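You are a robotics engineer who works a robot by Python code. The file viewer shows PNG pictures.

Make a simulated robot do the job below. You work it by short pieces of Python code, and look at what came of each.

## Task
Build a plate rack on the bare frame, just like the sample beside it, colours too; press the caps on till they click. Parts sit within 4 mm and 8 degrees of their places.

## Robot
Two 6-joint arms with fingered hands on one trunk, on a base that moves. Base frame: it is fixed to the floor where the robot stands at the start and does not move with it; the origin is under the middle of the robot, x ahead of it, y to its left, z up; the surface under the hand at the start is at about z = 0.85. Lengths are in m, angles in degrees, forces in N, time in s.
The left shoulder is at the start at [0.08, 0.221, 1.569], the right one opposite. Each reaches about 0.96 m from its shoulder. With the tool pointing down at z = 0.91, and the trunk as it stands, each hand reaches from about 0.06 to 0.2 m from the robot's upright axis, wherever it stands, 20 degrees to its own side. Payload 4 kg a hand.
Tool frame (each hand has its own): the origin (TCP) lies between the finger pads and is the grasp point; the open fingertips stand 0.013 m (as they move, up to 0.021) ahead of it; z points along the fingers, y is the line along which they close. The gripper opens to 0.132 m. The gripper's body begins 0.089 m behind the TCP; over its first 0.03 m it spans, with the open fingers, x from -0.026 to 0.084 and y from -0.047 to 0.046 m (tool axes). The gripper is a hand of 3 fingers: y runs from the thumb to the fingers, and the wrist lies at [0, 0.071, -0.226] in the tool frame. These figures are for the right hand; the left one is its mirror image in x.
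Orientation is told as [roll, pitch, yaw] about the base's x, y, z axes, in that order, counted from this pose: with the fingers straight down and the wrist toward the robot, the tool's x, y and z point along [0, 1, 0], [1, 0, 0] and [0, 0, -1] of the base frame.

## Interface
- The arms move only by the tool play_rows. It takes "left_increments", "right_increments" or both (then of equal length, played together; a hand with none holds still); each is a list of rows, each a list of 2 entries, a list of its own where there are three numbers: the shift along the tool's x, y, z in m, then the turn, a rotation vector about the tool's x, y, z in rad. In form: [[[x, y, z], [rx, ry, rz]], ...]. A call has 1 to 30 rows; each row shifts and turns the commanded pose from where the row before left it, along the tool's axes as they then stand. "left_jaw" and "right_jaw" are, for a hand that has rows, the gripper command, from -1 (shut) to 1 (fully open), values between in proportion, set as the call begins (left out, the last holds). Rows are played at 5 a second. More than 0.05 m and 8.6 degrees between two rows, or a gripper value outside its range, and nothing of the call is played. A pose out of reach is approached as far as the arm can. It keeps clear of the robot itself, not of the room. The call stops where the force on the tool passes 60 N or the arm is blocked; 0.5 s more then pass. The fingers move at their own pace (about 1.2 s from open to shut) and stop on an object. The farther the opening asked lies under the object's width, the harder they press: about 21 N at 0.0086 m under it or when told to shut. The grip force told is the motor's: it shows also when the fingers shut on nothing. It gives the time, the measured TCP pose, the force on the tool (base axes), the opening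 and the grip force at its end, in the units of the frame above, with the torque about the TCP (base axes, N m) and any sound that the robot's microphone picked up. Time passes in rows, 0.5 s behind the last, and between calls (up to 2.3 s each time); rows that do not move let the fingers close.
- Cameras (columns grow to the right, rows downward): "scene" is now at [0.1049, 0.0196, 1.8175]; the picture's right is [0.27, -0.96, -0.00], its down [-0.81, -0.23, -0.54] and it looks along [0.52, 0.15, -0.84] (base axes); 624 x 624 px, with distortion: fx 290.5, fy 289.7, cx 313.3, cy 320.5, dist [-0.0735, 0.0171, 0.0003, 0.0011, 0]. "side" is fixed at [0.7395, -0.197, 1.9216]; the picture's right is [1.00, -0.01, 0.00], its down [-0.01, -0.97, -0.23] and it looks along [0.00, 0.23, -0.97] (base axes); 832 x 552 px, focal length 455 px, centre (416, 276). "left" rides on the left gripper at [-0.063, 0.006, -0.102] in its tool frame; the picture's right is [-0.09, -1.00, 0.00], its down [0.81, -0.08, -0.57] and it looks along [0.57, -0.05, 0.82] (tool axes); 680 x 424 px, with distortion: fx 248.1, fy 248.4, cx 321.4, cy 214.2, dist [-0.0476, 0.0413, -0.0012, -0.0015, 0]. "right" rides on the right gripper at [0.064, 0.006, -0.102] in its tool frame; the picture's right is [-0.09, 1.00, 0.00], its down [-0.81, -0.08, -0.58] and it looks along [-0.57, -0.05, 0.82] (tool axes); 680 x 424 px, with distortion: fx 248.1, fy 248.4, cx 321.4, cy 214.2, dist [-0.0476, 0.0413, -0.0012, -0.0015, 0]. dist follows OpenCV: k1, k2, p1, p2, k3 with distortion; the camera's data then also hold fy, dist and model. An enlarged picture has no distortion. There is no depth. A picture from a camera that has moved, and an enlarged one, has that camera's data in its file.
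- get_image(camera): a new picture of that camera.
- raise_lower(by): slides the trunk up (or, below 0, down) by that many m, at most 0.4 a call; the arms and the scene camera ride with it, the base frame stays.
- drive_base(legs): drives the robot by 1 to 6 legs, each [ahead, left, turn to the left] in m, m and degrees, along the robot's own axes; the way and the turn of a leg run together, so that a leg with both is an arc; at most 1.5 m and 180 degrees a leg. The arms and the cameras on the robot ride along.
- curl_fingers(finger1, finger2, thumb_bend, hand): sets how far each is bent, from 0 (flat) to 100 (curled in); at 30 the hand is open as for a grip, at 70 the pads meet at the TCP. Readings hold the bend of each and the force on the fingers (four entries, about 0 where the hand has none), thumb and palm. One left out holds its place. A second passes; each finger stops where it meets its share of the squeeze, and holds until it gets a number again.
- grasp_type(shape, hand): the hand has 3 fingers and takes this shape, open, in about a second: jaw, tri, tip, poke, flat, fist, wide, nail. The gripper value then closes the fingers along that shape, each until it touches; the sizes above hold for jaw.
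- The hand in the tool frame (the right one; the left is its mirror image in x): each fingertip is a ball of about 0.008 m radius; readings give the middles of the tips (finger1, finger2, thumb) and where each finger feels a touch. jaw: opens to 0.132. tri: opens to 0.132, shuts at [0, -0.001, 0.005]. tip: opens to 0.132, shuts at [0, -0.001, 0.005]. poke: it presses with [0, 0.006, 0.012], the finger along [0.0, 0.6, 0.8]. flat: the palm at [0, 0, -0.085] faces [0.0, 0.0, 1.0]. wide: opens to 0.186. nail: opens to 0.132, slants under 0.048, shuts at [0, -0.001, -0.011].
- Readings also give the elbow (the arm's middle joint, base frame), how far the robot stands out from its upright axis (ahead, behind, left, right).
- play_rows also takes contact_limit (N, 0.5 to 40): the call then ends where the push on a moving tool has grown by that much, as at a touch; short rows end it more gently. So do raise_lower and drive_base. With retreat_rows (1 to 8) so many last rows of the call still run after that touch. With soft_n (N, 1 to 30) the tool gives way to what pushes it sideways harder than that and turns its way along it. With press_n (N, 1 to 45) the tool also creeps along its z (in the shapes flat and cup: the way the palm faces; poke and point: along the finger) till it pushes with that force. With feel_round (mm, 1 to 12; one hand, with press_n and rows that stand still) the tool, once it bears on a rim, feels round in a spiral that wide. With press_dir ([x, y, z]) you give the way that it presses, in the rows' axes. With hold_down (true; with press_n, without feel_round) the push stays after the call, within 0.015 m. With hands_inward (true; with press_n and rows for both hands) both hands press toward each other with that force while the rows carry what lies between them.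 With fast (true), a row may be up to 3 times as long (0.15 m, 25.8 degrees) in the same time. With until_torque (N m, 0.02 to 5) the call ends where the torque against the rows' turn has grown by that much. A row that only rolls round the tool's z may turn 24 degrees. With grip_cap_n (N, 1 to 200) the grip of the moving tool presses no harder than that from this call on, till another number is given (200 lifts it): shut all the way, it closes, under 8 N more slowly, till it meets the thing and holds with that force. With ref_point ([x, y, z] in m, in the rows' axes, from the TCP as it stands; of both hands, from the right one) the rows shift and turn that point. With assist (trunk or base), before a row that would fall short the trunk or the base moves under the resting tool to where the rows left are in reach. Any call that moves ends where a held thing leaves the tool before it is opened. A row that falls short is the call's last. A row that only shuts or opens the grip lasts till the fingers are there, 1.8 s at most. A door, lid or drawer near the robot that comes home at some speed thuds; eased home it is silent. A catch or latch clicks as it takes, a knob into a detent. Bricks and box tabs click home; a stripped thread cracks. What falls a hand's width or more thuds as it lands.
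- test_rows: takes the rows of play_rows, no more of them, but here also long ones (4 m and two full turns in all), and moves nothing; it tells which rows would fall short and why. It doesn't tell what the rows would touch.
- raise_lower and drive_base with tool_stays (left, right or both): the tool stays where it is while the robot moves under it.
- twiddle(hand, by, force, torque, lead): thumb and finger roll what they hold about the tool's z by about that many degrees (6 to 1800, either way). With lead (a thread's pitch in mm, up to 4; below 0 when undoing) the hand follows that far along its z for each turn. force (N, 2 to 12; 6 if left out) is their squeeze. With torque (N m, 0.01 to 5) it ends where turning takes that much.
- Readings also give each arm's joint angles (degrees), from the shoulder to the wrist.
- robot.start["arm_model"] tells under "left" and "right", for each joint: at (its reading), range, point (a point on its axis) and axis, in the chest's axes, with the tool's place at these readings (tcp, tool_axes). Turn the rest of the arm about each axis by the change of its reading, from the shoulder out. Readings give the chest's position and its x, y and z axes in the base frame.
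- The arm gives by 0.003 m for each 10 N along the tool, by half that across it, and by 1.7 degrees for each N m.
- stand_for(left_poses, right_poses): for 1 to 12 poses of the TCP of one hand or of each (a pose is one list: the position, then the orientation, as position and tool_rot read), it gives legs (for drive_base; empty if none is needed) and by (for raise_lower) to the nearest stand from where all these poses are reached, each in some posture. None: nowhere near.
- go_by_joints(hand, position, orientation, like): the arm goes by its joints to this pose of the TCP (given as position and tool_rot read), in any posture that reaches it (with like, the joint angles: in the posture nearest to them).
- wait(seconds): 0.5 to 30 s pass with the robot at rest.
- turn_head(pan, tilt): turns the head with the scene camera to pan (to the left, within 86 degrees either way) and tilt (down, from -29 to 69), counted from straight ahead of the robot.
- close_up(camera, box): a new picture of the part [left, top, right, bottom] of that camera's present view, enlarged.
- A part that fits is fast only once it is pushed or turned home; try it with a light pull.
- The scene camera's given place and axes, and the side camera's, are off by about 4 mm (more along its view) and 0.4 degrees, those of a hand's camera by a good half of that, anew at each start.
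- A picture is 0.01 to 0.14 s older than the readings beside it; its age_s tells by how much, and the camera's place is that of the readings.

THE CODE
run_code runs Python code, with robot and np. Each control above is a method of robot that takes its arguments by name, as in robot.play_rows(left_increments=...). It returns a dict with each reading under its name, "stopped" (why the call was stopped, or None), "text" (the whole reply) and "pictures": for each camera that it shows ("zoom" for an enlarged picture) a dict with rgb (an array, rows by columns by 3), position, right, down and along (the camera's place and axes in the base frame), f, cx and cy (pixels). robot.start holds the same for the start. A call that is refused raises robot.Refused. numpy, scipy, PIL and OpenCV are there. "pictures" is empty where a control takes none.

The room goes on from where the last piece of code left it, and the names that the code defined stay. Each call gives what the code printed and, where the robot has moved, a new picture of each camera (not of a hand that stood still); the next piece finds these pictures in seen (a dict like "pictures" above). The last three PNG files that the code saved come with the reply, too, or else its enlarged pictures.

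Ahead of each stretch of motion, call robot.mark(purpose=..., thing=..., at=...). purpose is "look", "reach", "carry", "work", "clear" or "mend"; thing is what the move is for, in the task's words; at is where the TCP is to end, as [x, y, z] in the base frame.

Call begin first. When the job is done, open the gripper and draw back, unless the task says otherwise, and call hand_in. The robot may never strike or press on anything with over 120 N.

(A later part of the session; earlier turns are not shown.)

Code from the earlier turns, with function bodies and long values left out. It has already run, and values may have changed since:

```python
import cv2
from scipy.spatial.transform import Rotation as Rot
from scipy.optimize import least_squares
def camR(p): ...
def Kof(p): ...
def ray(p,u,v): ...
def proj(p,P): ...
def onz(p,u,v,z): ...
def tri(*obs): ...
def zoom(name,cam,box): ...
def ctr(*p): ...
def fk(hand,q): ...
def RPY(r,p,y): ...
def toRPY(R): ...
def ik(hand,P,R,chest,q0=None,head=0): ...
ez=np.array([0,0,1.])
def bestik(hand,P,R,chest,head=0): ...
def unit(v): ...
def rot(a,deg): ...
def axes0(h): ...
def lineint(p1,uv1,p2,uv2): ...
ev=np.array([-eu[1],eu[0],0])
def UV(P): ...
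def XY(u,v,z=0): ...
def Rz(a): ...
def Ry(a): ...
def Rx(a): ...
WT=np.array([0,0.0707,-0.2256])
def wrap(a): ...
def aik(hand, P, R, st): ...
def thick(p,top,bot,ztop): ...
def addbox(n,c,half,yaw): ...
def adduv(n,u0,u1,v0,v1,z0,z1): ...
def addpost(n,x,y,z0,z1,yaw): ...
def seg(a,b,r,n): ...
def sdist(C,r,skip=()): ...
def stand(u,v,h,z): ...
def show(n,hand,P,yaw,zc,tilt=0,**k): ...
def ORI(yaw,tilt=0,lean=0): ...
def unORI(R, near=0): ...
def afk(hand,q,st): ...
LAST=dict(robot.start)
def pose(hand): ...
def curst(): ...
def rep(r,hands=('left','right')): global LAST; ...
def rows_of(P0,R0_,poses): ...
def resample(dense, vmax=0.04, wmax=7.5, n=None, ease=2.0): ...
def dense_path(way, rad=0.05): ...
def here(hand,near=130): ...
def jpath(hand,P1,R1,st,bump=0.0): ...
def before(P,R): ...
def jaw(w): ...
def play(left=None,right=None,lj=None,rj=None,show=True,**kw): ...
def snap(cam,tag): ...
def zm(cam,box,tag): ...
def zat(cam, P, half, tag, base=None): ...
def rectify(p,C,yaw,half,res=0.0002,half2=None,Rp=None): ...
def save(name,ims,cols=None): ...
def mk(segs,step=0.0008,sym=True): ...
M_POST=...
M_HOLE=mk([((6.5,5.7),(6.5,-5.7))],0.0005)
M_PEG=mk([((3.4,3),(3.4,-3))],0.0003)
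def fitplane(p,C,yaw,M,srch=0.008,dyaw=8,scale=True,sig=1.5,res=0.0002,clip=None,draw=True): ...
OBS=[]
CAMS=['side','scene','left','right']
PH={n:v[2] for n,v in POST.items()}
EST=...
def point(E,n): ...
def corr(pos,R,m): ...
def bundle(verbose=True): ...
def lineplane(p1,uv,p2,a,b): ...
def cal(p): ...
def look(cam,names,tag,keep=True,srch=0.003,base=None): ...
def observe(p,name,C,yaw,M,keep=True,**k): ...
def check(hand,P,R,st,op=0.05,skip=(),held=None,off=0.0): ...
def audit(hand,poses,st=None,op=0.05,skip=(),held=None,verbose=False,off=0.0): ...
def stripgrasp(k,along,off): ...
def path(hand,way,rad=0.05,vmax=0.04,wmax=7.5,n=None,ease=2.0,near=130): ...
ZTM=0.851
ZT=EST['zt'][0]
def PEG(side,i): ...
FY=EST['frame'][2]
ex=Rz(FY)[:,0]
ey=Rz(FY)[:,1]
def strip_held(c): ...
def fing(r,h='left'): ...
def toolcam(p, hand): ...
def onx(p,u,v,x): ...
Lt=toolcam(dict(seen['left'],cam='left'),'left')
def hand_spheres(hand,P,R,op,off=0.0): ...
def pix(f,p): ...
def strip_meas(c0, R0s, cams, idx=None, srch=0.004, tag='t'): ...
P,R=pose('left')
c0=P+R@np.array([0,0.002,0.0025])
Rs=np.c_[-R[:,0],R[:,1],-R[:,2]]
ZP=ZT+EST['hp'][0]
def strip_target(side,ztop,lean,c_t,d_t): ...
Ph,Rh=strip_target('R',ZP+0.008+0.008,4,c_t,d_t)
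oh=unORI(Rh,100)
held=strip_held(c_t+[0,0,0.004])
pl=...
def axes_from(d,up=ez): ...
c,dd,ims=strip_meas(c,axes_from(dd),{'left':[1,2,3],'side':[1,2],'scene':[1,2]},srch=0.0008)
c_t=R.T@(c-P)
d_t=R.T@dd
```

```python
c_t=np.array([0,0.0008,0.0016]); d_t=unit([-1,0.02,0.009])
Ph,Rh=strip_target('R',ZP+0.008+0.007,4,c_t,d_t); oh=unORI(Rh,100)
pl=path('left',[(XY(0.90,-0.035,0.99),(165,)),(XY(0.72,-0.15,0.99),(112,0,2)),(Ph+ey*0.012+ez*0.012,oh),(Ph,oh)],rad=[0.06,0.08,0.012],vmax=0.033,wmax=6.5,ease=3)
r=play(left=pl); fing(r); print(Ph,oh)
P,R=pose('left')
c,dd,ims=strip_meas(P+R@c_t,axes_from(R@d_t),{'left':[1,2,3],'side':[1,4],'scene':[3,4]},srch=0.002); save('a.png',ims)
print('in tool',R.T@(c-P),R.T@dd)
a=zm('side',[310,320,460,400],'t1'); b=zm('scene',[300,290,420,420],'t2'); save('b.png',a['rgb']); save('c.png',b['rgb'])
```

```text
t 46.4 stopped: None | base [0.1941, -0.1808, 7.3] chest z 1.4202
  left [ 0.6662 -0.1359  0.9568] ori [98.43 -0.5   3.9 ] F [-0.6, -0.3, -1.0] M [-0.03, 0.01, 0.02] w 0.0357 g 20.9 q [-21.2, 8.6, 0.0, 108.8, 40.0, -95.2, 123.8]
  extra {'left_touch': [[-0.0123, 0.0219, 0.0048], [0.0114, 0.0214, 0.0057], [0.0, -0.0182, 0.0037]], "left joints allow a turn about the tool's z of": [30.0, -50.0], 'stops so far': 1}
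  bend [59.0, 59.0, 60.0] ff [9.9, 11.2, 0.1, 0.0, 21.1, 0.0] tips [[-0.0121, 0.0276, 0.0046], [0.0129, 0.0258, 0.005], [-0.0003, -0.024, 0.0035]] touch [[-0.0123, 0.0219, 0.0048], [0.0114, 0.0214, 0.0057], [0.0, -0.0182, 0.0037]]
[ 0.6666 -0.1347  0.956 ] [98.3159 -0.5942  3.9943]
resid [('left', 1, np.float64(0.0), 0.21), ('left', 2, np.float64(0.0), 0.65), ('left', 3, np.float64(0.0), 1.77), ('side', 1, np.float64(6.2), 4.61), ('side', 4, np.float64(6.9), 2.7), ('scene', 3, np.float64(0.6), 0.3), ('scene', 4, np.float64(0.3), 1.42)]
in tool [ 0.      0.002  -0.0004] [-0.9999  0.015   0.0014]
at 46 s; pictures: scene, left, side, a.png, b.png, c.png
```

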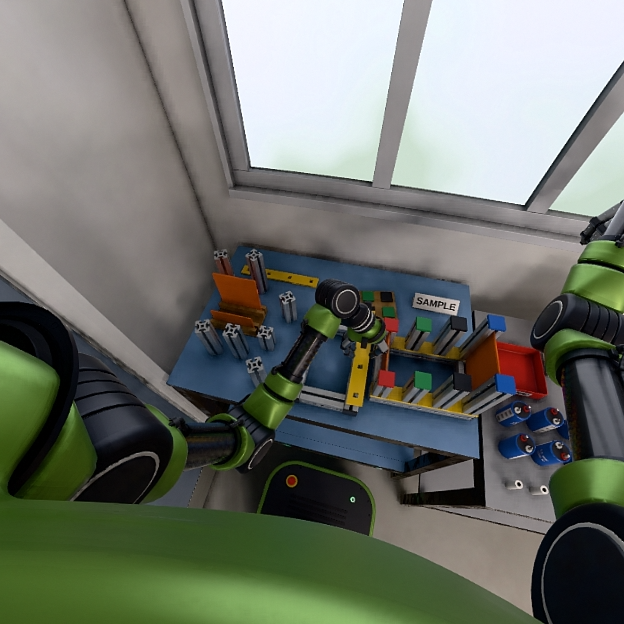

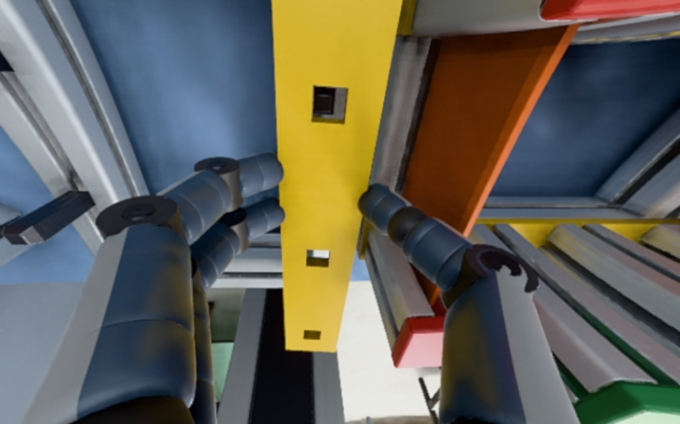

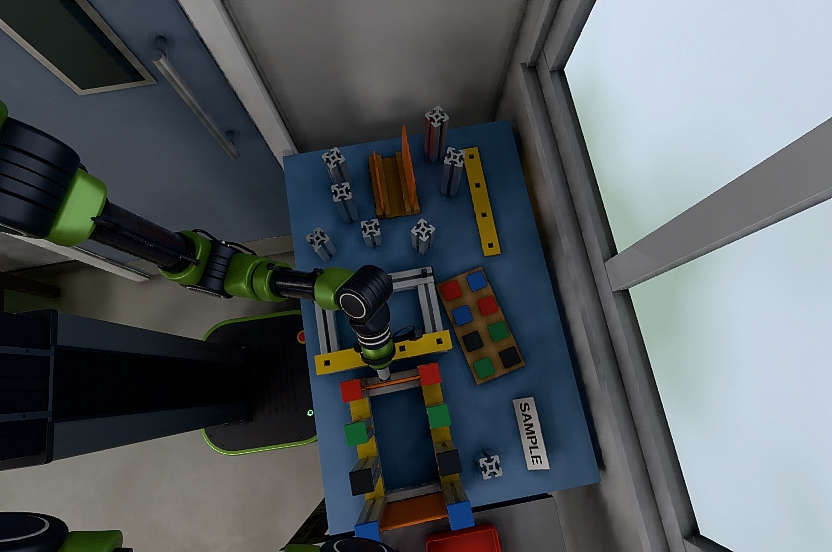

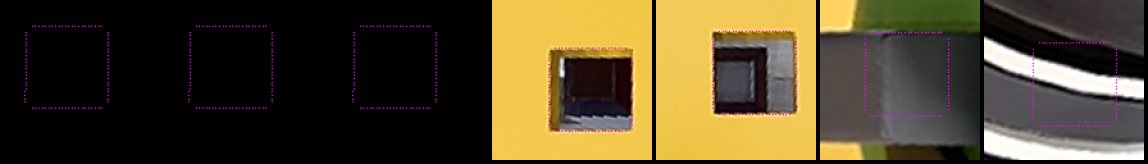

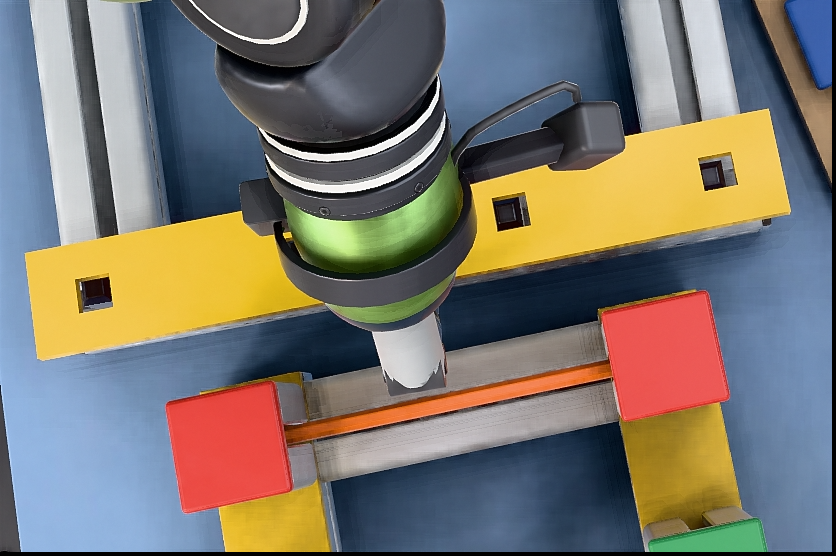

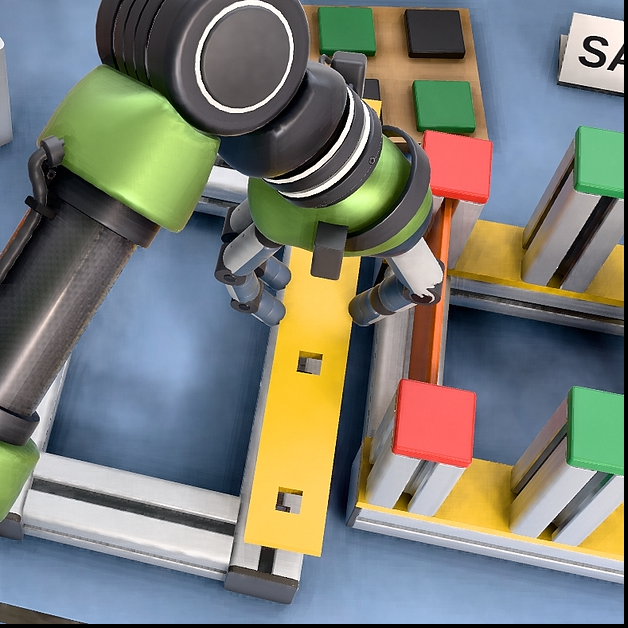

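```python
CUR={}
def cur(cam):
    if cam not in CUR or CUR[cam][0]!=LAST['time_s']:
        p=LAST['pictures'].get(cam) if LAST.get('pictures') else None
        if p is None: p=robot.get_image(camera=cam)['pictures'][cam]
        p=dict(p); p['cam']=cam; CUR[cam]=(LAST['time_s'],p)
    return CUR[cam][1]
def zat(cam,P,half,tag='t',base=None):
    p=cal(cur(cam)); uv=proj(p,P)[0]; d=np.linalg.norm(np.array(P)-p['position']); H,W=p['rgb'].shape[:2]
    hh=max(half/d*p['f'],H/12); hw=hh*W/H
    x0=np.clip(uv[0]-hw,0,W-2*hw) if 2*hw<W else 0; y0=np.clip(uv[1]-hh,0,H-2*hh) if 2*hh<H else 0
    return zm(cam,[x0,y0,min(W,x0+2*hw),min(H,y0+2*hh)],tag)
P,R=pose('left')
c,dd,ims=strip_meas(P+R@c_t,axes_from(R@d_t),{'side':[1,3,4],'scene':[1,2]},srch=0.003); save('a.png',ims)
def stripoff(c,dd,side):
    for i in (1,4): e=c+dd*(i-2.5)*0.08-PEG(side,i)-ez*ZP; print('hole',i,'off along/across/up mm',np.round(np.array([e@ex,e@ey,e[2]])*1e3,2))
stripoff(c,dd,'R')
print('by kinematics'); stripoff(P+R@c_t,R@d_t,'R')
```

```text
resid [('side', 1, np.float64(6.3), 0.12), ('side', 3, np.float64(6.6), 0.12), ('side', 4, np.float64(6.9), 0.07), ('scene', 1, np.float64(5.5), 0.01), ('scene', 2, np.float64(5.3), 0.24)]
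hole 1 off along/across/up mm [ 2.16 -2.98 15.2 ]
hole 4 off along/across/up mm [ 2.14  0.08 16.13]
by kinematics
hole 1 off along/across/up mm [-0.64 -1.38 16.03]
hole 4 off along/across/up mm [-0.64 -0.88 15.63]
at 46 s; pictures: a.png
```

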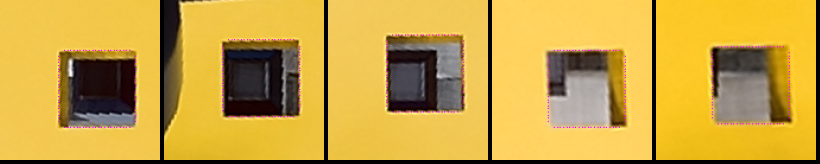

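```python
P,R=pose('left')
dR=Rot.from_rotvec(np.cross(dd,ex)).as_matrix(); mid=(PEG('R',1)+PEG('R',4))/2; sh=mid-c; sh[2]=0
R1=dR@R; P1=c+sh+dR@(P-c)
pl=[(P1-ez*d,R1) for d in (0.001,0.003,0.006,0.009,0.012,0.016,0.021,0.026,0.031,0.036,0.041,0.046,0.05,0.053,0.056,0.058)]
r=play(left=pl,contact_limit=6); fing(r); print(P-pose('left')[0])
a=zm('side',[310,320,460,400],'t1'); b=zm('scene',[300,290,420,420],'t2')
```

```text
t 50.2 stopped: stopped in row 16 (left hand): the force on the tool changed by as much as was asked; the commanded pose now lies on the row's line, as far along as the tool got | base [0.194, -0.1808, 7.3] chest z 1.4201
  left [ 0.6653 -0.1327  0.9033] ori [97.63 -0.4   3.8 ] F [-0.6, 2.2, 1.8] M [0.05, 0.0, 0.04] w 0.0367 g 21.2 q [-20.9, 6.2, 0.0, 102.8, 40.1, -89.6, 117.8]
  extra {'left_touch': [[-0.0127, 0.0208, 0.0035], [0.0107, 0.0195, 0.0052], [0.0006, -0.0191, 0.0036]], "left joints allow a turn about the tool's z of": [40.0, -50.0], 'stops so far': 1, 'stopped in row 16 (left hand)': "the force on the tool changed by as much as was asked; the commanded pose now lies on the row's line, as far along as the tool got"}
  bend [59.0, 60.0, 59.0] ff [10.5, 12.2, 0.0, 0.0, 20.6, 0.0] tips [[-0.0115, 0.0261, 0.0039], [0.0115, 0.0242, 0.0049], [0.0003, -0.0254, 0.0027]] touch [[-0.0127, 0.0208, 0.0035], [0.0107, 0.0195, 0.0052], [0.0006, -0.0191, 0.0036]]
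[ 0.0009 -0.0032  0.0535]
at 50 s; pictures: scene, left, side, 224_zoom.png, 225_zoom.png
```

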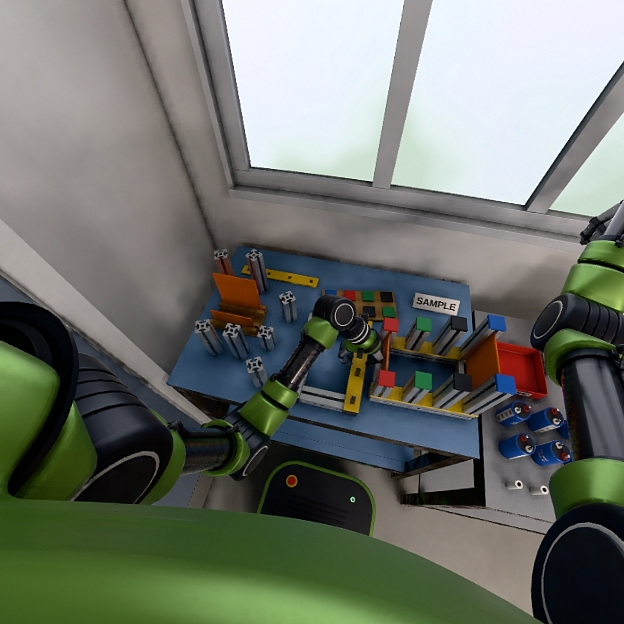

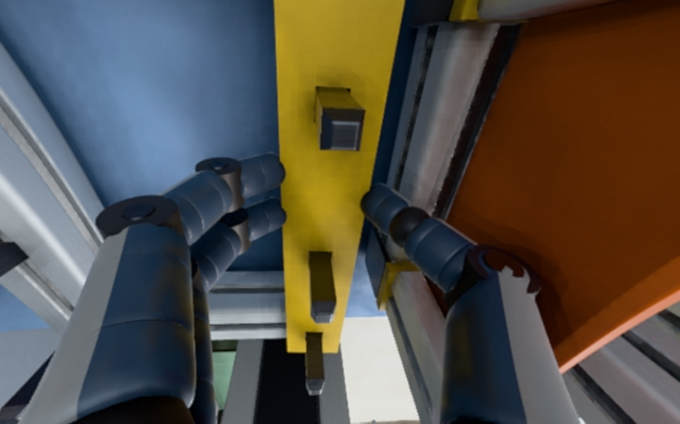

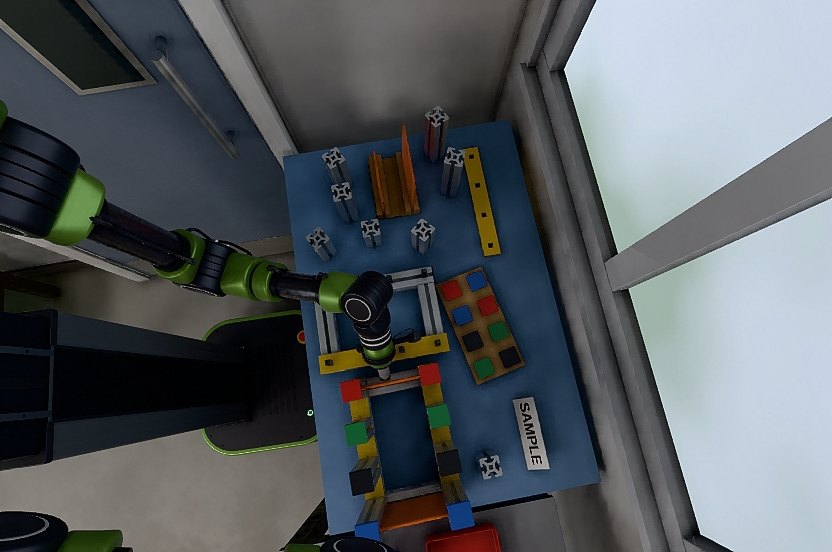

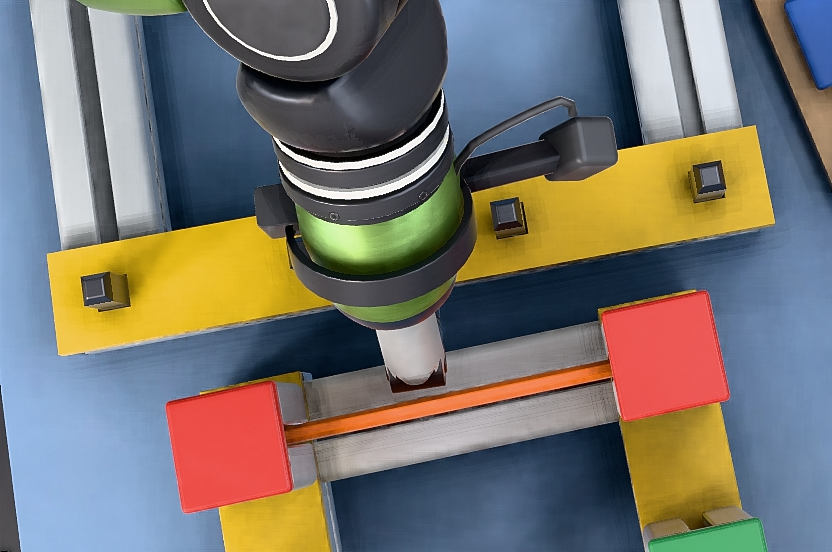

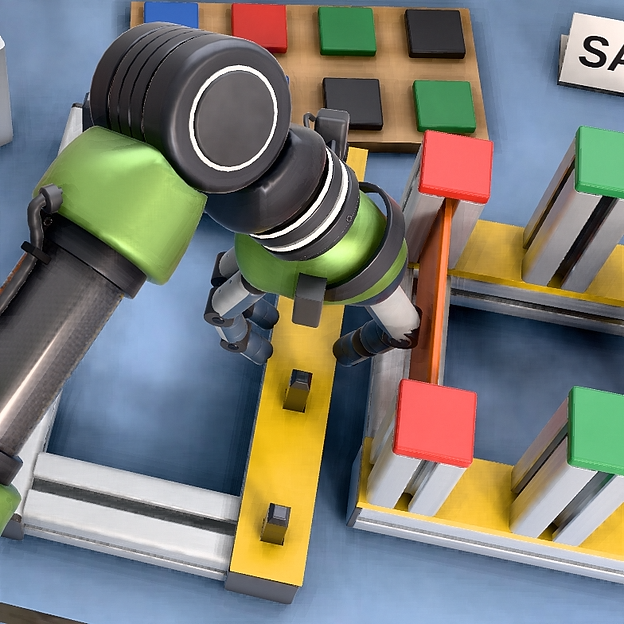

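```python
def strip_flat(X_list,yaw,cams,srch=0.005):
    out=[];ims=[]
    for cam in cams:
        hs=[]
        for X in X_list:
            f=fitplane(cal(zat(cam,X,0.03)),X,yaw,M_HOLE,srch=srch,dyaw=0,scale=False); hs.append(f['X']); ims.append(cv2.resize(f['im'],(160,160),interpolation=cv2.INTER_AREA))
        hs=np.array(hs); d=hs[0]-hs[-1]; print(cam,[UV(h)[:2] for h in hs],'yaw',np.degrees(np.arctan2(d[1],d[0]))-90); out.append((hs.mean(0),np.degrees(np.arctan2(d[1],d[0]))-90))
    save('a.png',ims); return out
Sc=cal(cur('side')); Xs=[onz(Sc,*uv,ZT+0.008) for uv in [(472,157),(478,186),(484,215),(490,245)]]
o=strip_flat(Xs,8.5,['side','scene']); S1C=(o[0][0]+o[1][0])/2; S1Y=(o[0][1]+o[1][1])/2
look('side',['F','C'],'t',keep=False)
print(UV(S1C),S1Y)
addbox('stripR',(PEG('R',1)+PEG('R',4))/2+ez*(ZT+0.044),[0.144,0.02,0.004],FY)
for al in (0,-0.006,-0.012):
  for dy in (0,-2):
    G=np.array([S1C[0],S1C[1],0.864])+Rz(S1Y)@np.array([0,al,0]); print(al,dy,check('left',G,ORI(180+S1Y+dy),curst(),0.05,('table',)))
save('a.png',zm('side',[400,120,540,270],'t')['rgb'])
```

```text
side [array([0.9312, 0.2207]), array([0.9313, 0.1406]), array([0.9313, 0.0609]), array([ 0.9313, -0.0192])] yaw 8.919369536903005
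scene [array([0.931 , 0.2209]), array([0.9311, 0.1408]), array([0.9311, 0.0609]), array([ 0.9311, -0.0194])] yaw 8.918682208459714
F side [0.8273 0.2762 1.0212] yaw -16.44 s 1.000 sc 5.96      off mm [0. 0.]
C side [0.7568 0.1318 0.9613] yaw 51.22 s 1.000 sc 6.42      off mm [0. 0.]
[0.9312 0.1008 0.8593] 8.91902587268136
0 0 {'ok': True, 'spare': 0.021, 'm': 4, 'q': [10, 43, 40, 8, -43, 168], 'arm': (0.019, 'F'), 'hand': (0.002, 'F')}
0 -2 {'ok': True, 'spare': 0.02, 'm': 7, 'q': [10, 43, 39, 10, -43, 165], 'arm': (0.019, 'F'), 'hand': (0.002, 'F')}
-0.006 0 {'ok': True, 'spare': 0.022, 'm': 3, 'q': [9, 43, 40, 7, -43, 169], 'arm': (0.021, 'F'), 'hand': (0.005, 'F')}
-0.006 -2 {'ok': True, 'spare': 0.021, 'm': 7, 'q': [10, 43, 40, 9, -44, 165], 'arm': (0.02, 'F'), 'hand': (0.005, 'F')}
-0.012 0 {'ok': True, 'spare': 0.022, 'm': 3, 'q': [9, 42, 41, 7, -43, 169], 'arm': (0.023, 'F'), 'hand': (0.01, 'F')}
-0.012 -2 {'ok': True, 'spare': 0.022, 'm': 6, 'q': [9, 42, 40, 9, -44, 166], 'arm': (0.022, 'F'), 'hand': (0.009, 'F')}
at 50 s; pictures: a.png
```

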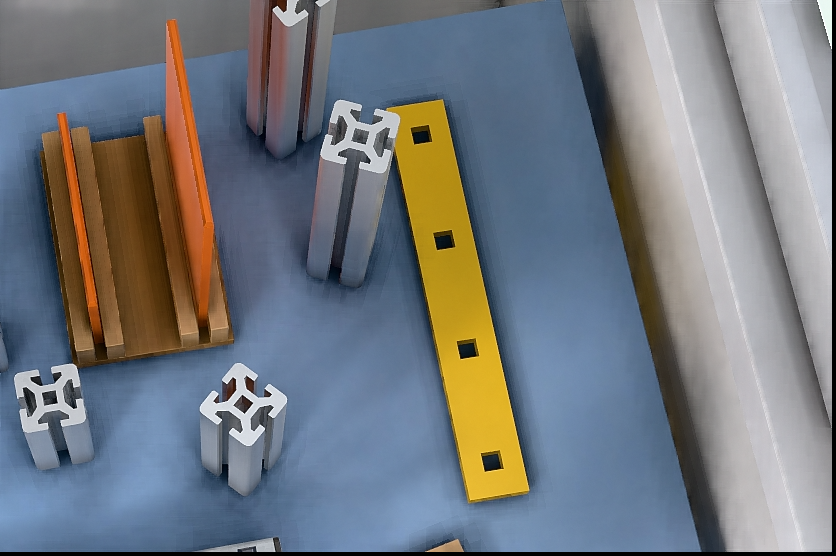

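```python
import inspect
def bundle(verbose=True):
    for o in OBS:
        if o['cam']!='side' and o['view'] not in EST: EST[o['view']]=np.zeros(6)
    keys=list(EST); sz=np.cumsum([0]+[len(EST[k]) for k in keys])
    un=lambda x:{k:x[sz[i]:sz[i+1]] for i,k in enumerate(keys)}
    def f(x,split=False):
        E=un(x); r=[]; cache={}; det=[]
        for o in OBS:
            if o['view'] not in cache:
                pos,R=corr(o['pos'],o['R'],E[o['cam']])
                if o['cam']!='side': pos,R=corr(pos,R,E[o['view']])
                cache[o['view']]=(pos,R,np.degrees(Rot.from_matrix(R@o['R'].T).as_rotvec()[2]))
            pos,R,dy=cache[o['view']]; d=R.T@(point(E,o['name'])-pos); e=(d[:2]/d[2]-o['xy'])*d[2]
            r+=list(e/(0.0003 if o['name'][0] in 'LR' else 0.00015)); det.append(e)
            if o['name'] in PH:
                d0=(o['R'].T@(o['X']-o['pos']))[2]; r.append((d0/o['s']/d[2]-1+E['sb'+o['cam']][0])/0.004)
                r.append((o['yaw']+dy-E[o['name']][2])/0.12)
        for c in CAMS:
            k=1 if c in ('side','scene') else 0.55
            r+=list(E[c][:3]/(k*np.array([0.003,0.003,0.007])))+list(E[c][3:]/(k*np.radians(0.35))); r.append(E['sb'+c][0]/0.004)
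        for k in keys:
            if isinstance(k,tuple): r+=list(E[k][:3]/(0.0005 if k[0]=='scene' else 0.0008))+list(E[k][3:]/np.radians(0.06 if k[0]=='scene' else 0.12))
        for n in PH: r.append(E[n][3]/0.0005)
        r.append((E['zt'][0]-ZTM)/0.0008)
        return det if split else np.array(r)
    x0=np.concatenate([EST[k] for k in keys]); s=least_squares(f,x0,x_scale='jac',loss='soft_l1',f_scale=2)
    E=un(s.x); sd=un(np.sqrt(np.diag(np.linalg.pinv(s.jac.T@s.jac))))
    for k in keys: EST[k]=E[k].copy()
    if verbose:
        for k in keys:
            if isinstance(k,tuple):
                if verbose>1: print(k[0],np.round(E[k][:3]*1e3,2),np.round(np.degrees(E[k][3:]),2))
            elif k in CAMS: print(k,np.round(E[k][:3]*1e3,2),np.round(np.degrees(E[k][3:]),2),'+-',np.round(sd[k][:3]*1e3,1),np.round(np.degrees(sd[k][3:]),2))
            elif k in ('zt','hp','frame'): print(k,E[k],'+-',sd[k])
    det=f(s.x,True); print('cost',round(s.cost,1),'n',len(s.fun),'rms mm',round(np.sqrt(np.mean(np.array(det)**2))*1e3,3),[(o['name'],o['cam'],np.round(e*1e3,1).tolist()) for o,e in zip(OBS,det) if np.linalg.norm(e)>0.0007])
def look(cam,names,keep=True,srch=0.003,quiet=False):
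    ims=[]
    for n in names:
        P=point(EST,n); p=cal(zat(cam,P,0.035))
        if n in PH: f=observe(p,n,P,EST[n][2],M_POST,keep,srch=srch,dyaw=2)
        elif n[0]=='h': f=observe(p,n,P,EST['s'+n[1]][2],M_HOLE,keep,srch=srch,dyaw=0,scale=False)
        else: f=observe(p,n,P,EST['frame'][2],M_PEG,keep,srch=min(srch,0.003),dyaw=0,scale=False)
        print('      off mm',np.round((f['X']-P)[:2]*1e3,2)); ims.append(f['im'])
    return [cv2.resize(i,(160,160),interpolation=cv2.INTER_AREA) for i in ims]
ims=look('left',['R3','R2','R1'])+look('scene',['D','E','F','G','C','B','R1','R2'])
save('a.png',ims,6)
```

```text
R3 left [ 0.7064 -0.1274  0.9393] yaw 9.42 s 1.000 sc 3.87      off mm [0.39 0.07]
R2 left [ 0.6266 -0.14    0.9393] yaw 9.42 s 1.000 sc 3.90      off mm [-0.49  0.53]
R1 left [ 0.5473 -0.1534  0.9393] yaw 9.42 s 1.000 sc 4.47      off mm [-0.85  0.26]
D scene [0.578  0.2116 0.9913] yaw 11.52 s 1.002 sc 5.99      off mm [-0.15  0.11]
E scene [0.5581 0.294  0.9912] yaw 33.77 s 1.003 sc 5.29      off mm [-0.21  0.16]
F scene [0.8272 0.2761 1.0212] yaw -16.44 s 1.004 sc 5.73      off mm [-0.14 -0.05]
G scene [0.7907 0.3749 1.0211] yaw 36.01 s 1.005 sc 5.18      off mm [-0.03 -0.12]
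C scene [0.7567 0.1319 0.9613] yaw 51.21 s 1.003 sc 6.00      off mm [-0.15  0.04]
B scene [0.6367 0.148  0.9313] yaw 9.90 s 1.005 sc 5.80      off mm [-0.12  0.08]
R1 scene [ 0.5476 -0.1537  0.9393] yaw 9.42 s 1.000 sc 4.28      off mm [-0.54 -0.09]
R2 scene [ 0.6271 -0.1405  0.9393] yaw 9.42 s 1.000 sc 3.78      off mm [0. 0.]
at 50 s; pictures: a.png
```

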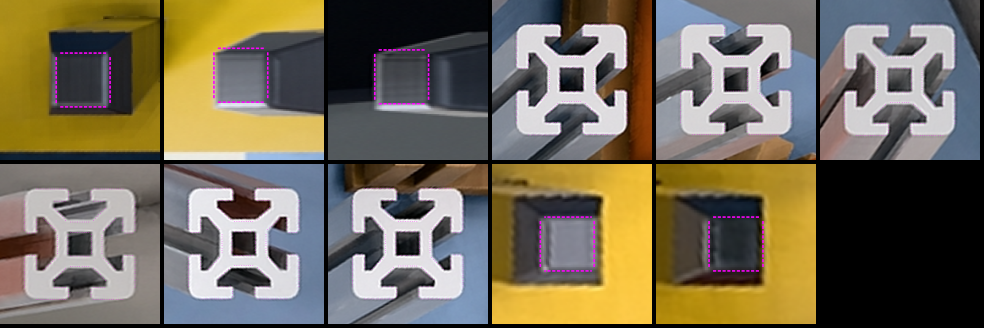

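```python
bundle(); ZT=EST['zt'][0]; ZP=ZT+EST['hp'][0]; FY=EST['frame'][2]; ex=Rz(FY)[:,0]; ey=Rz(FY)[:,1]
G1=np.array([S1C[0],S1C[1],0.864])+Rz(S1Y)@np.array([0,-0.011,0]); O1=(180+S1Y-1.2,0,-1.0)
P,R=pose('left'); o0=unORI(R,100)
robot.mark(purpose='clear',thing='yellow strip on the right rail',at=(P+ez*0.07+ey*0.01).tolist())
r=play(left=[(P,R),(P+ey*0.0015+ez*0.002,R),(P+ey*0.003+ez*0.014,R),(P+ey*0.006+ez*0.035,R)],lj=jaw(0.047))
robot.mark(purpose='reach',thing='second yellow strip',at=G1.tolist())
P,R=pose('left')
pl=path('left',[(P+ez*0.045+ey*0.008,(100,0,2)),(XY(0.78,-0.12,0.99),(135,)),(G1-ev*0.03+ez*0.075,(181,0,-0.5)),(G1+ez*0.016,O1)],rad=[0.03,0.08,0.04],vmax=0.036,wmax=7,ease=2.5,near=100)
o=audit('left',pl,op=0.052)
if not o['bad'] and o['hand'][0]>0.004: r=play(left=pl,lj=jaw(0.052)); print(G1)
```

```text
zt [0.8512] +- [0.0007]
hp [0.0881] +- [0.0004]
frame [ 0.6537 -0.0551  9.4596] +- [0.0005 0.0005 0.0803]
side [-1.87  1.18 -1.29] [-0.01 -0.06 -0.02] +- [1.2 1.1 0.9] [0.06 0.06 0.07]
scene [-0.49  0.62  3.99] [0.08 0.12 0.28] +- [1.  0.9 0.9] [0.05 0.06 0.08]
left [-1.39 -0.75  7.05] [ 0.21 -0.07  0.08] +- [0.5 0.6 0.7] [0.07 0.08 0.08]
right [1.06 2.56 0.16] [-0.17 -0.08  0.15] +- [1.1 1.2 1.1] [0.19 0.14 0.13]
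cost 49.0 n 389 rms mm 0.135 []
t 52.5 stopped: None | base [0.194, -0.1808, 7.3] chest z 1.4202
  left [ 0.6644 -0.129   0.9397] ori [97.73 -0.5   4.  ] F [0.6, -0.4, 0.1] M [0.0, 0.0, 0.01] w 0.0467 g 0.0 q [-20.2, 7.1, 0.0, 107.6, 40.6, -94.2, 120.9]
  extra {"left joints allow a turn about the tool's z of": [30.0, -50.0], 'stops so far': 1}
left {'n': 17, 'bad': [], 'spare': 0.026, 'm': (4, 15, [9, 42, 45, 8, -49, 168]), 'arm': (0.038, 'F', 16), 'hand': (0.009, 'F', 16)}
t 56.6 stopped: None | base [0.194, -0.1808, 7.3] chest z 1.4193
  left [0.9056 0.2323 0.8781] ori [187.8  -0.1  -0.9] F [-0.4, -0.2, 0.8] M [-0.03, -0.01, 0.02] w 0.0517 g 0.1 q [9.1, 41.0, 0.0, 46.2, 7.4, -48.5, 168.2]
  extra {"left joints allow a turn about the tool's z of": [40.0, 0.0], 'stops so far': 1}
[0.9061 0.2327 0.864 ]
at 57 s; pictures: scene, left, side
```

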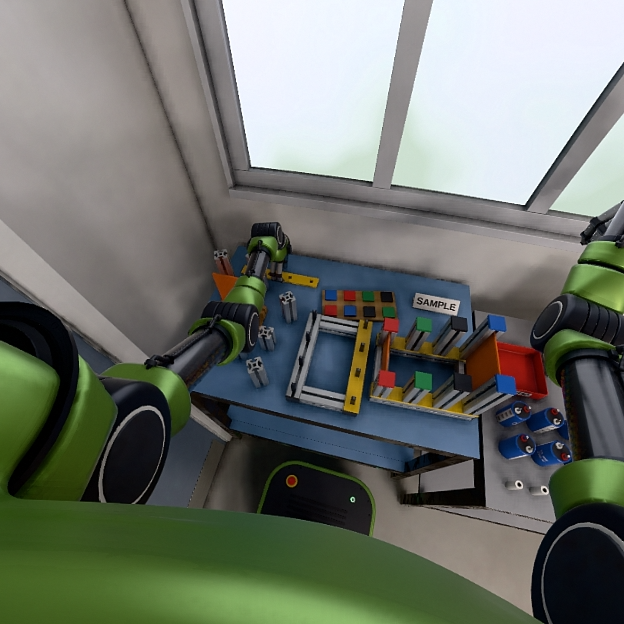

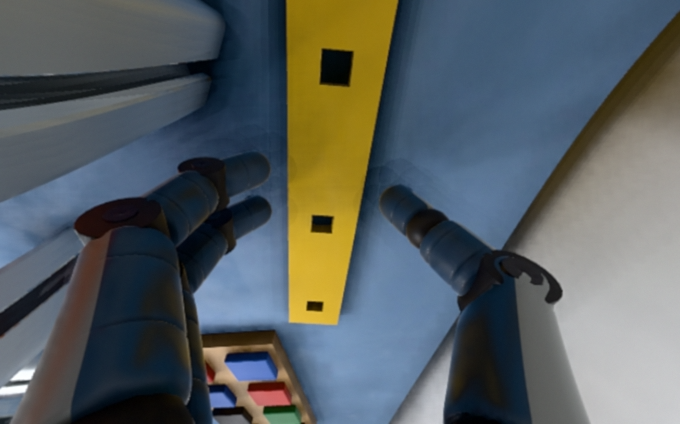

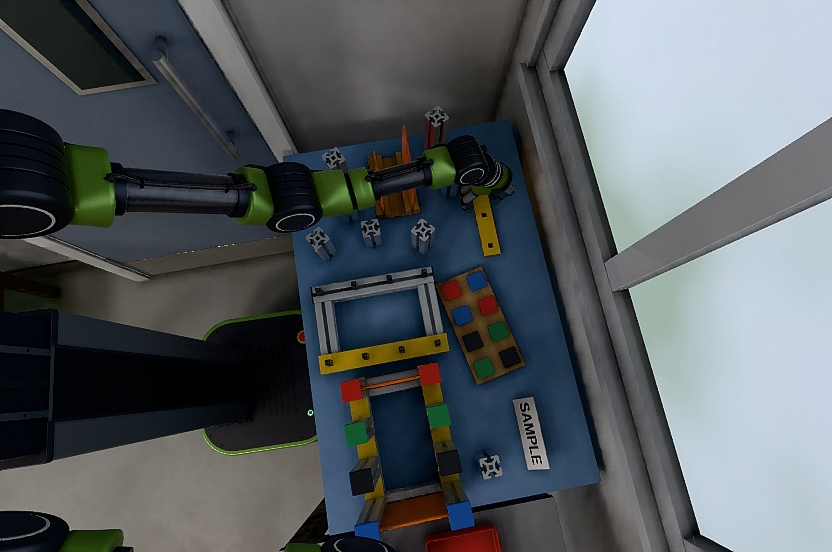

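```python
P,R=pose('left')
pl=[(np.array([G1[0],G1[1],z]),ORI(*O1)) for z in (0.873,0.868,0.865,0.863,0.8615,0.860,0.8585,0.857)]
r=play(left=pl,contact_limit=6); fing(r)
P,R=pose('left')
r=play(left=[(P,R)]*3,lj=-1); fing(r)
p=zm('left',[220,100,450,290],'t')
```

```text
t 58.8 stopped: stopped in row 8 (left hand): the force on the tool changed by as much as was asked; the commanded pose now lies on the row's line, as far along as the tool got | base [0.194, -0.1808, 7.3] chest z 1.4192
  left [0.9094 0.2338 0.8644] ori [187.6   0.   -0.5] F [-1.6, -0.7, 2.8] M [0.0, -0.08, 0.01] w 0.0513 g 0.1 q [9.3, 42.3, 0.0, 41.6, 8.3, -44.8, 167.1]
  extra {'left_touch': [None, None, [0.0005, -0.0378, 0.0143]], "left joints allow a turn about the tool's z of": [30.0, 0.0], 'stops so far': 1, 'stopped in row 8 (left hand)': "the force on the tool changed by as much as was asked; the commanded pose now lies on the row's line, as far along as the tool got"}
  bend [55.0, 54.0, 55.0] ff [0.0, 0.1, 0.0, 0.1, 2.8, 0.0] tips [[-0.0127, 0.0342, 0.0056], [0.0122, 0.0333, 0.0051], [0.0005, -0.0352, 0.0039]] touch [None, None, [0.0005, -0.0378, 0.0143]]
t 60.9 stopped: None | base [0.194, -0.1808, 7.3] chest z 1.42
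  left [0.9071 0.2341 0.869 ] ori [187.7   0.   -0.9] F [-0.3, 0.8, 7.9] M [0.0, 0.04, 0.02] w 0.0308 g 20.6 q [9.3, 42.6, 0.0, 41.5, 8.2, -45.5, 167.2]
  extra {'left_mean force': [0.31, -0.12, 4.97], 'left_touch': [[-0.0138, 0.0199, 0.0122], [0.0093, 0.0187, 0.0117], [0.0001, -0.0194, 0.0116]], 'right_mean force': [0.07, 0.16, 0.05], "left joints allow a turn about the tool's z of": [30.0, 0.0], 'stops so far': 1}
  bend [63.0, 63.0, 61.0] ff [11.6, 8.9, 0.0, 0.0, 16.5, 0.0] tips [[-0.0115, 0.0215, 0.0033], [0.0113, 0.0201, 0.0037], [-0.0003, -0.0195, 0.0022]] touch [[-0.0138, 0.0199, 0.0122], [0.0093, 0.0187, 0.0117], [0.0001, -0.0194, 0.0116]]
at 61 s; pictures: scene, left, side, 257_zoom.png
```

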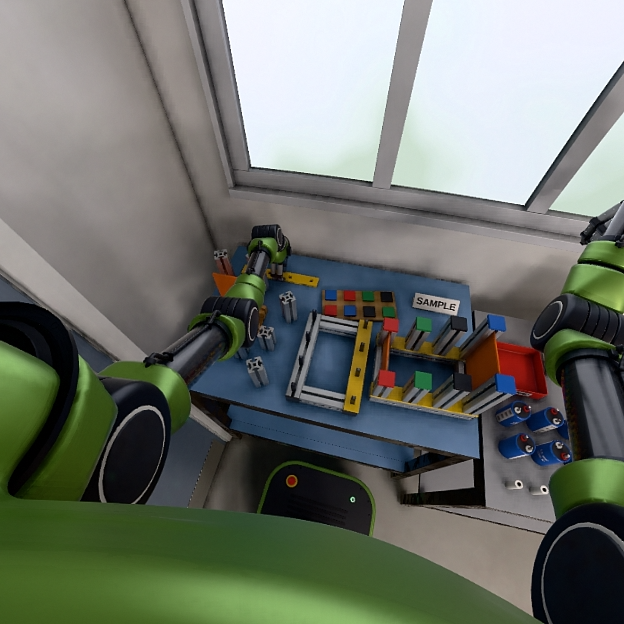

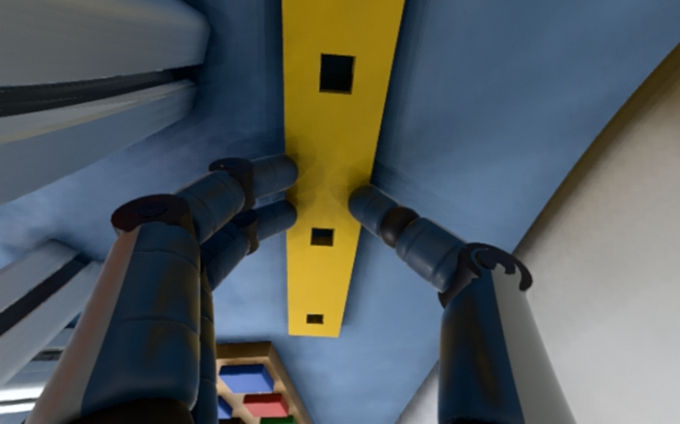

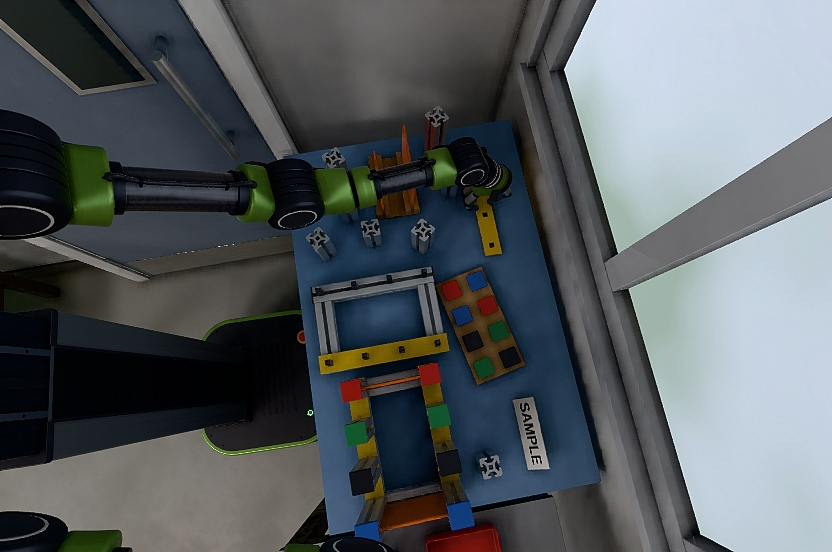

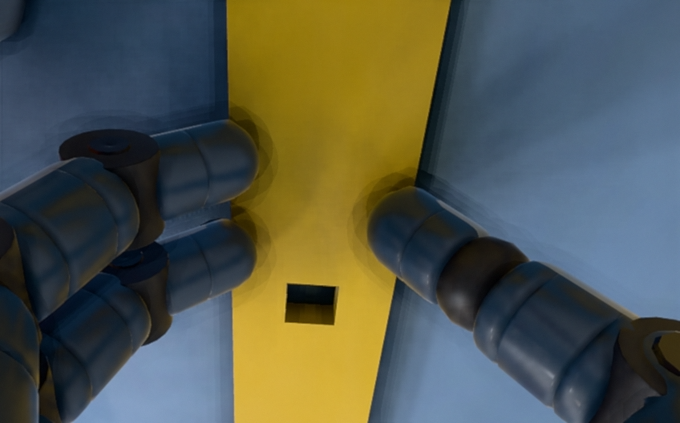

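```python
robot.mark(purpose='mend',thing='grip on the second yellow strip',at=G1.tolist())
P,R=pose('left'); R2=ORI(187.9,0,0)
r=play(left=[(P+ez*0.002,R),(P+ez*0.002,R2),(P,R2)],lj=jaw(0.049)); fing(r)
P,R=pose('left')
r=play(left=[(P,R)]*3,press_n=5); fing(r)
P,R=pose('left')
r=play(left=[(P,R)]*6,lj=-1,grip_cap_n=7,press_n=5); fing(r)
p=zm('left',[220,100,450,290],'t')
```

```text
t 62.1 stopped: None | base [0.1941, -0.1808, 7.3] chest z 1.4197
  left [0.907  0.2342 0.8636] ori [187.7  -0.2  -0.3] F [0.2, 0.9, 1.6] M [-0.01, -0.11, 0.05] w 0.0534 g 0.0 q [9.3, 41.6, 0.0, 42.8, 8.1, -45.2, 167.2]
  extra {'left_touch': [None, None, [0.0002, -0.0437, 0.0157]], "left joints allow a turn about the tool's z of": [40.0, 0.0], 'stops so far': 1}
  bend [55.0, 55.0, 53.0] ff [0.1, 0.0, 0.0, 0.0, 2.0, 0.0] tips [[-0.0126, 0.0327, 0.0064], [0.0125, 0.0331, 0.0057], [0.0, -0.0395, 0.0046]] touch [None, None, [0.0002, -0.0437, 0.0157]]
t 63.0 stopped: None | base [0.1941, -0.1808, 7.3] chest z 1.4198
  left [0.908  0.2325 0.8642] ori [187.7   0.   -0.5] F [1.7, -0.2, 5.1] M [-0.01, 0.06, 0.0] w 0.0477 g 0.0 q [9.2, 41.9, 0.0, 42.1, 8.1, -45.0, 167.2]
  extra {'left_mean force': [0.91, -0.34, 3.34], 'left_touch': [[-0.0111, 0.0321, 0.0154], [0.0117, 0.0323, 0.0152], [0.0009, -0.0349, 0.0132]], 'right_mean force': [0.07, -0.18, 0.04], "left joints allow a turn about the tool's z of": [40.0, 0.0], 'stops so far': 1}
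  bend [55.0, 55.0, 55.0] ff [1.4, 1.8, 0.0, 0.0, 1.7, 0.0] tips [[-0.0116, 0.0316, 0.0052], [0.0115, 0.0322, 0.0052], [0.0004, -0.0323, 0.0043]] touch [[-0.0111, 0.0321, 0.0154], [0.0117, 0.0323, 0.0152], [0.0009, -0.0349, 0.0132]]
t 64.4 stopped: None | base [0.1941, -0.1808, 7.3] chest z 1.4197
  left [0.9076 0.2335 0.8639] ori [187.7  -0.1  -0.2] F [0.9, 0.5, 4.4] M [0.04, -0.1, -0.01] w 0.0361 g 7.2 q [9.2, 41.8, 0.0, 42.3, 8.2, -44.8, 167.1]
  extra {'left_mean force': [0.86, 0.02, 5.13], 'left_touch': [[-0.012, 0.0206, 0.0074], [0.0106, 0.019, 0.0063], [0.0003, -0.023, 0.0087]], 'right_mean force': [-0.01, -0.16, 0.28], "left joints allow a turn about the tool's z of": [40.0, 0.0], 'stops so far': 1}
  bend [59.0, 60.0, 59.0] ff [3.3, 3.0, 0.1, 0.1, 9.1, 0.0] tips [[-0.0117, 0.0263, 0.0051], [0.0118, 0.0252, 0.0044], [-0.0001, -0.0267, 0.0037]] touch [[-0.012, 0.0206, 0.0074], [0.0106, 0.019, 0.0063], [0.0003, -0.023, 0.0087]]
at 64 s; pictures: scene, left, side, 262_zoom.png
```

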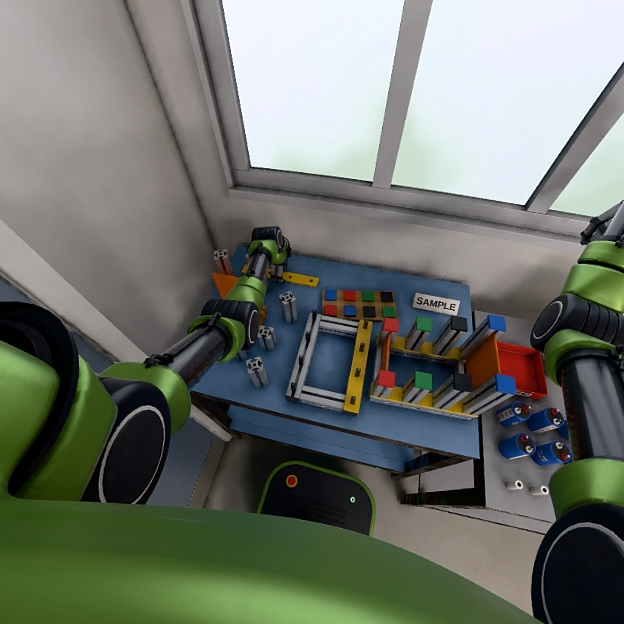

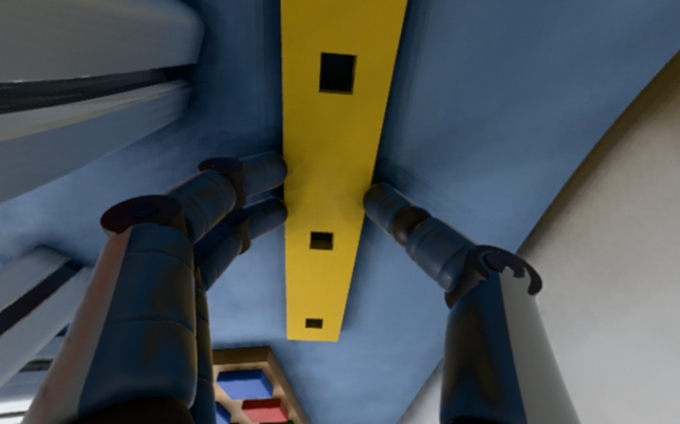

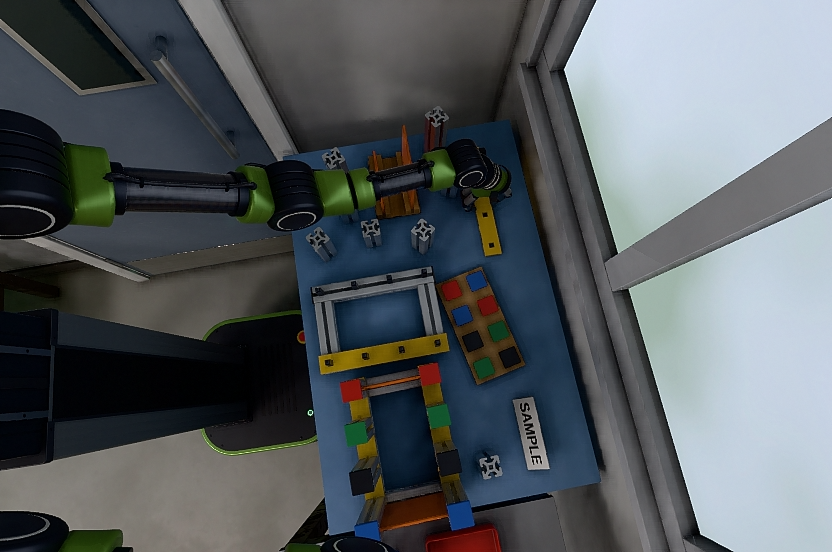

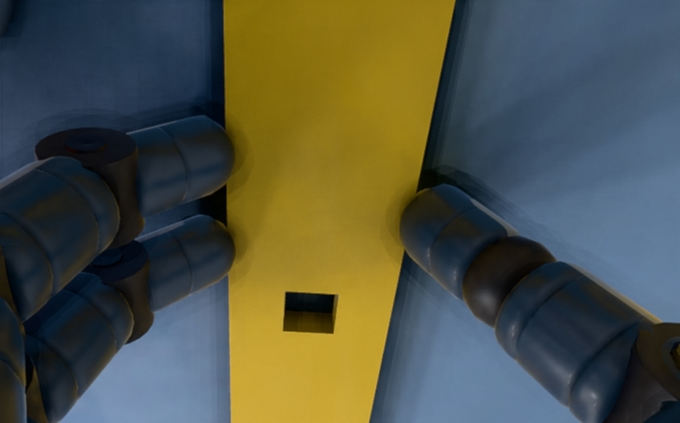

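```python
robot.mark(purpose='carry',thing='second yellow strip to the left rail',at=[0.63,0.022,0.905])
P,R=pose('left')
r=play(left=[(P+ez*d,R) for d in (0.003,0.008,0.015,0.022,0.026)]); fing(r)
P,R=pose('left')
def inhand_strip(c_t,d_t,ids=(1,2,3)):
    P,R=pose('left'); c,dd,ims=strip_meas(P+R@c_t,axes_from(R@d_t),{'left':list(ids)},srch=0.003); return R.T@(c-P),R.T@dd
b=zm('scene',[240,235,345,310],'t2'); p=zm('left',[220,100,450,290],'t')
```

```text
t 65.8 stopped: stopped in row 5 (left hand): the held thing left the tool; the commanded pose is now the measured one | base [0.194, -0.1808, 7.3] chest z 1.4198
  left [0.9074 0.2336 0.8758] ori [187.7  -0.1  -0.3] F [-0.3, 0.2, 0.0] M [0.0, -0.02, -0.01] w 0.0186 g 0.0 q [9.3, 41.0, 0.0, 45.9, 7.8, -47.5, 167.6]
  extra {"left joints allow a turn about the tool's z of": [40.0, 0.0], 'stops so far': 1, 'stopped in row 5 (left hand)': 'the held thing left the tool; the commanded pose is now the measured one'}
  bend [65.0, 64.0, 64.0] ff [0.0, 0.1, 0.0, 0.0, 0.0, 0.0] tips [[-0.0123, 0.0172, 0.0054], [0.0126, 0.0179, 0.0048], [-0.0003, -0.0183, 0.0037]] touch None
at 66 s; pictures: scene, left, side, 265_zoom.png, 266_zoom.png
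```

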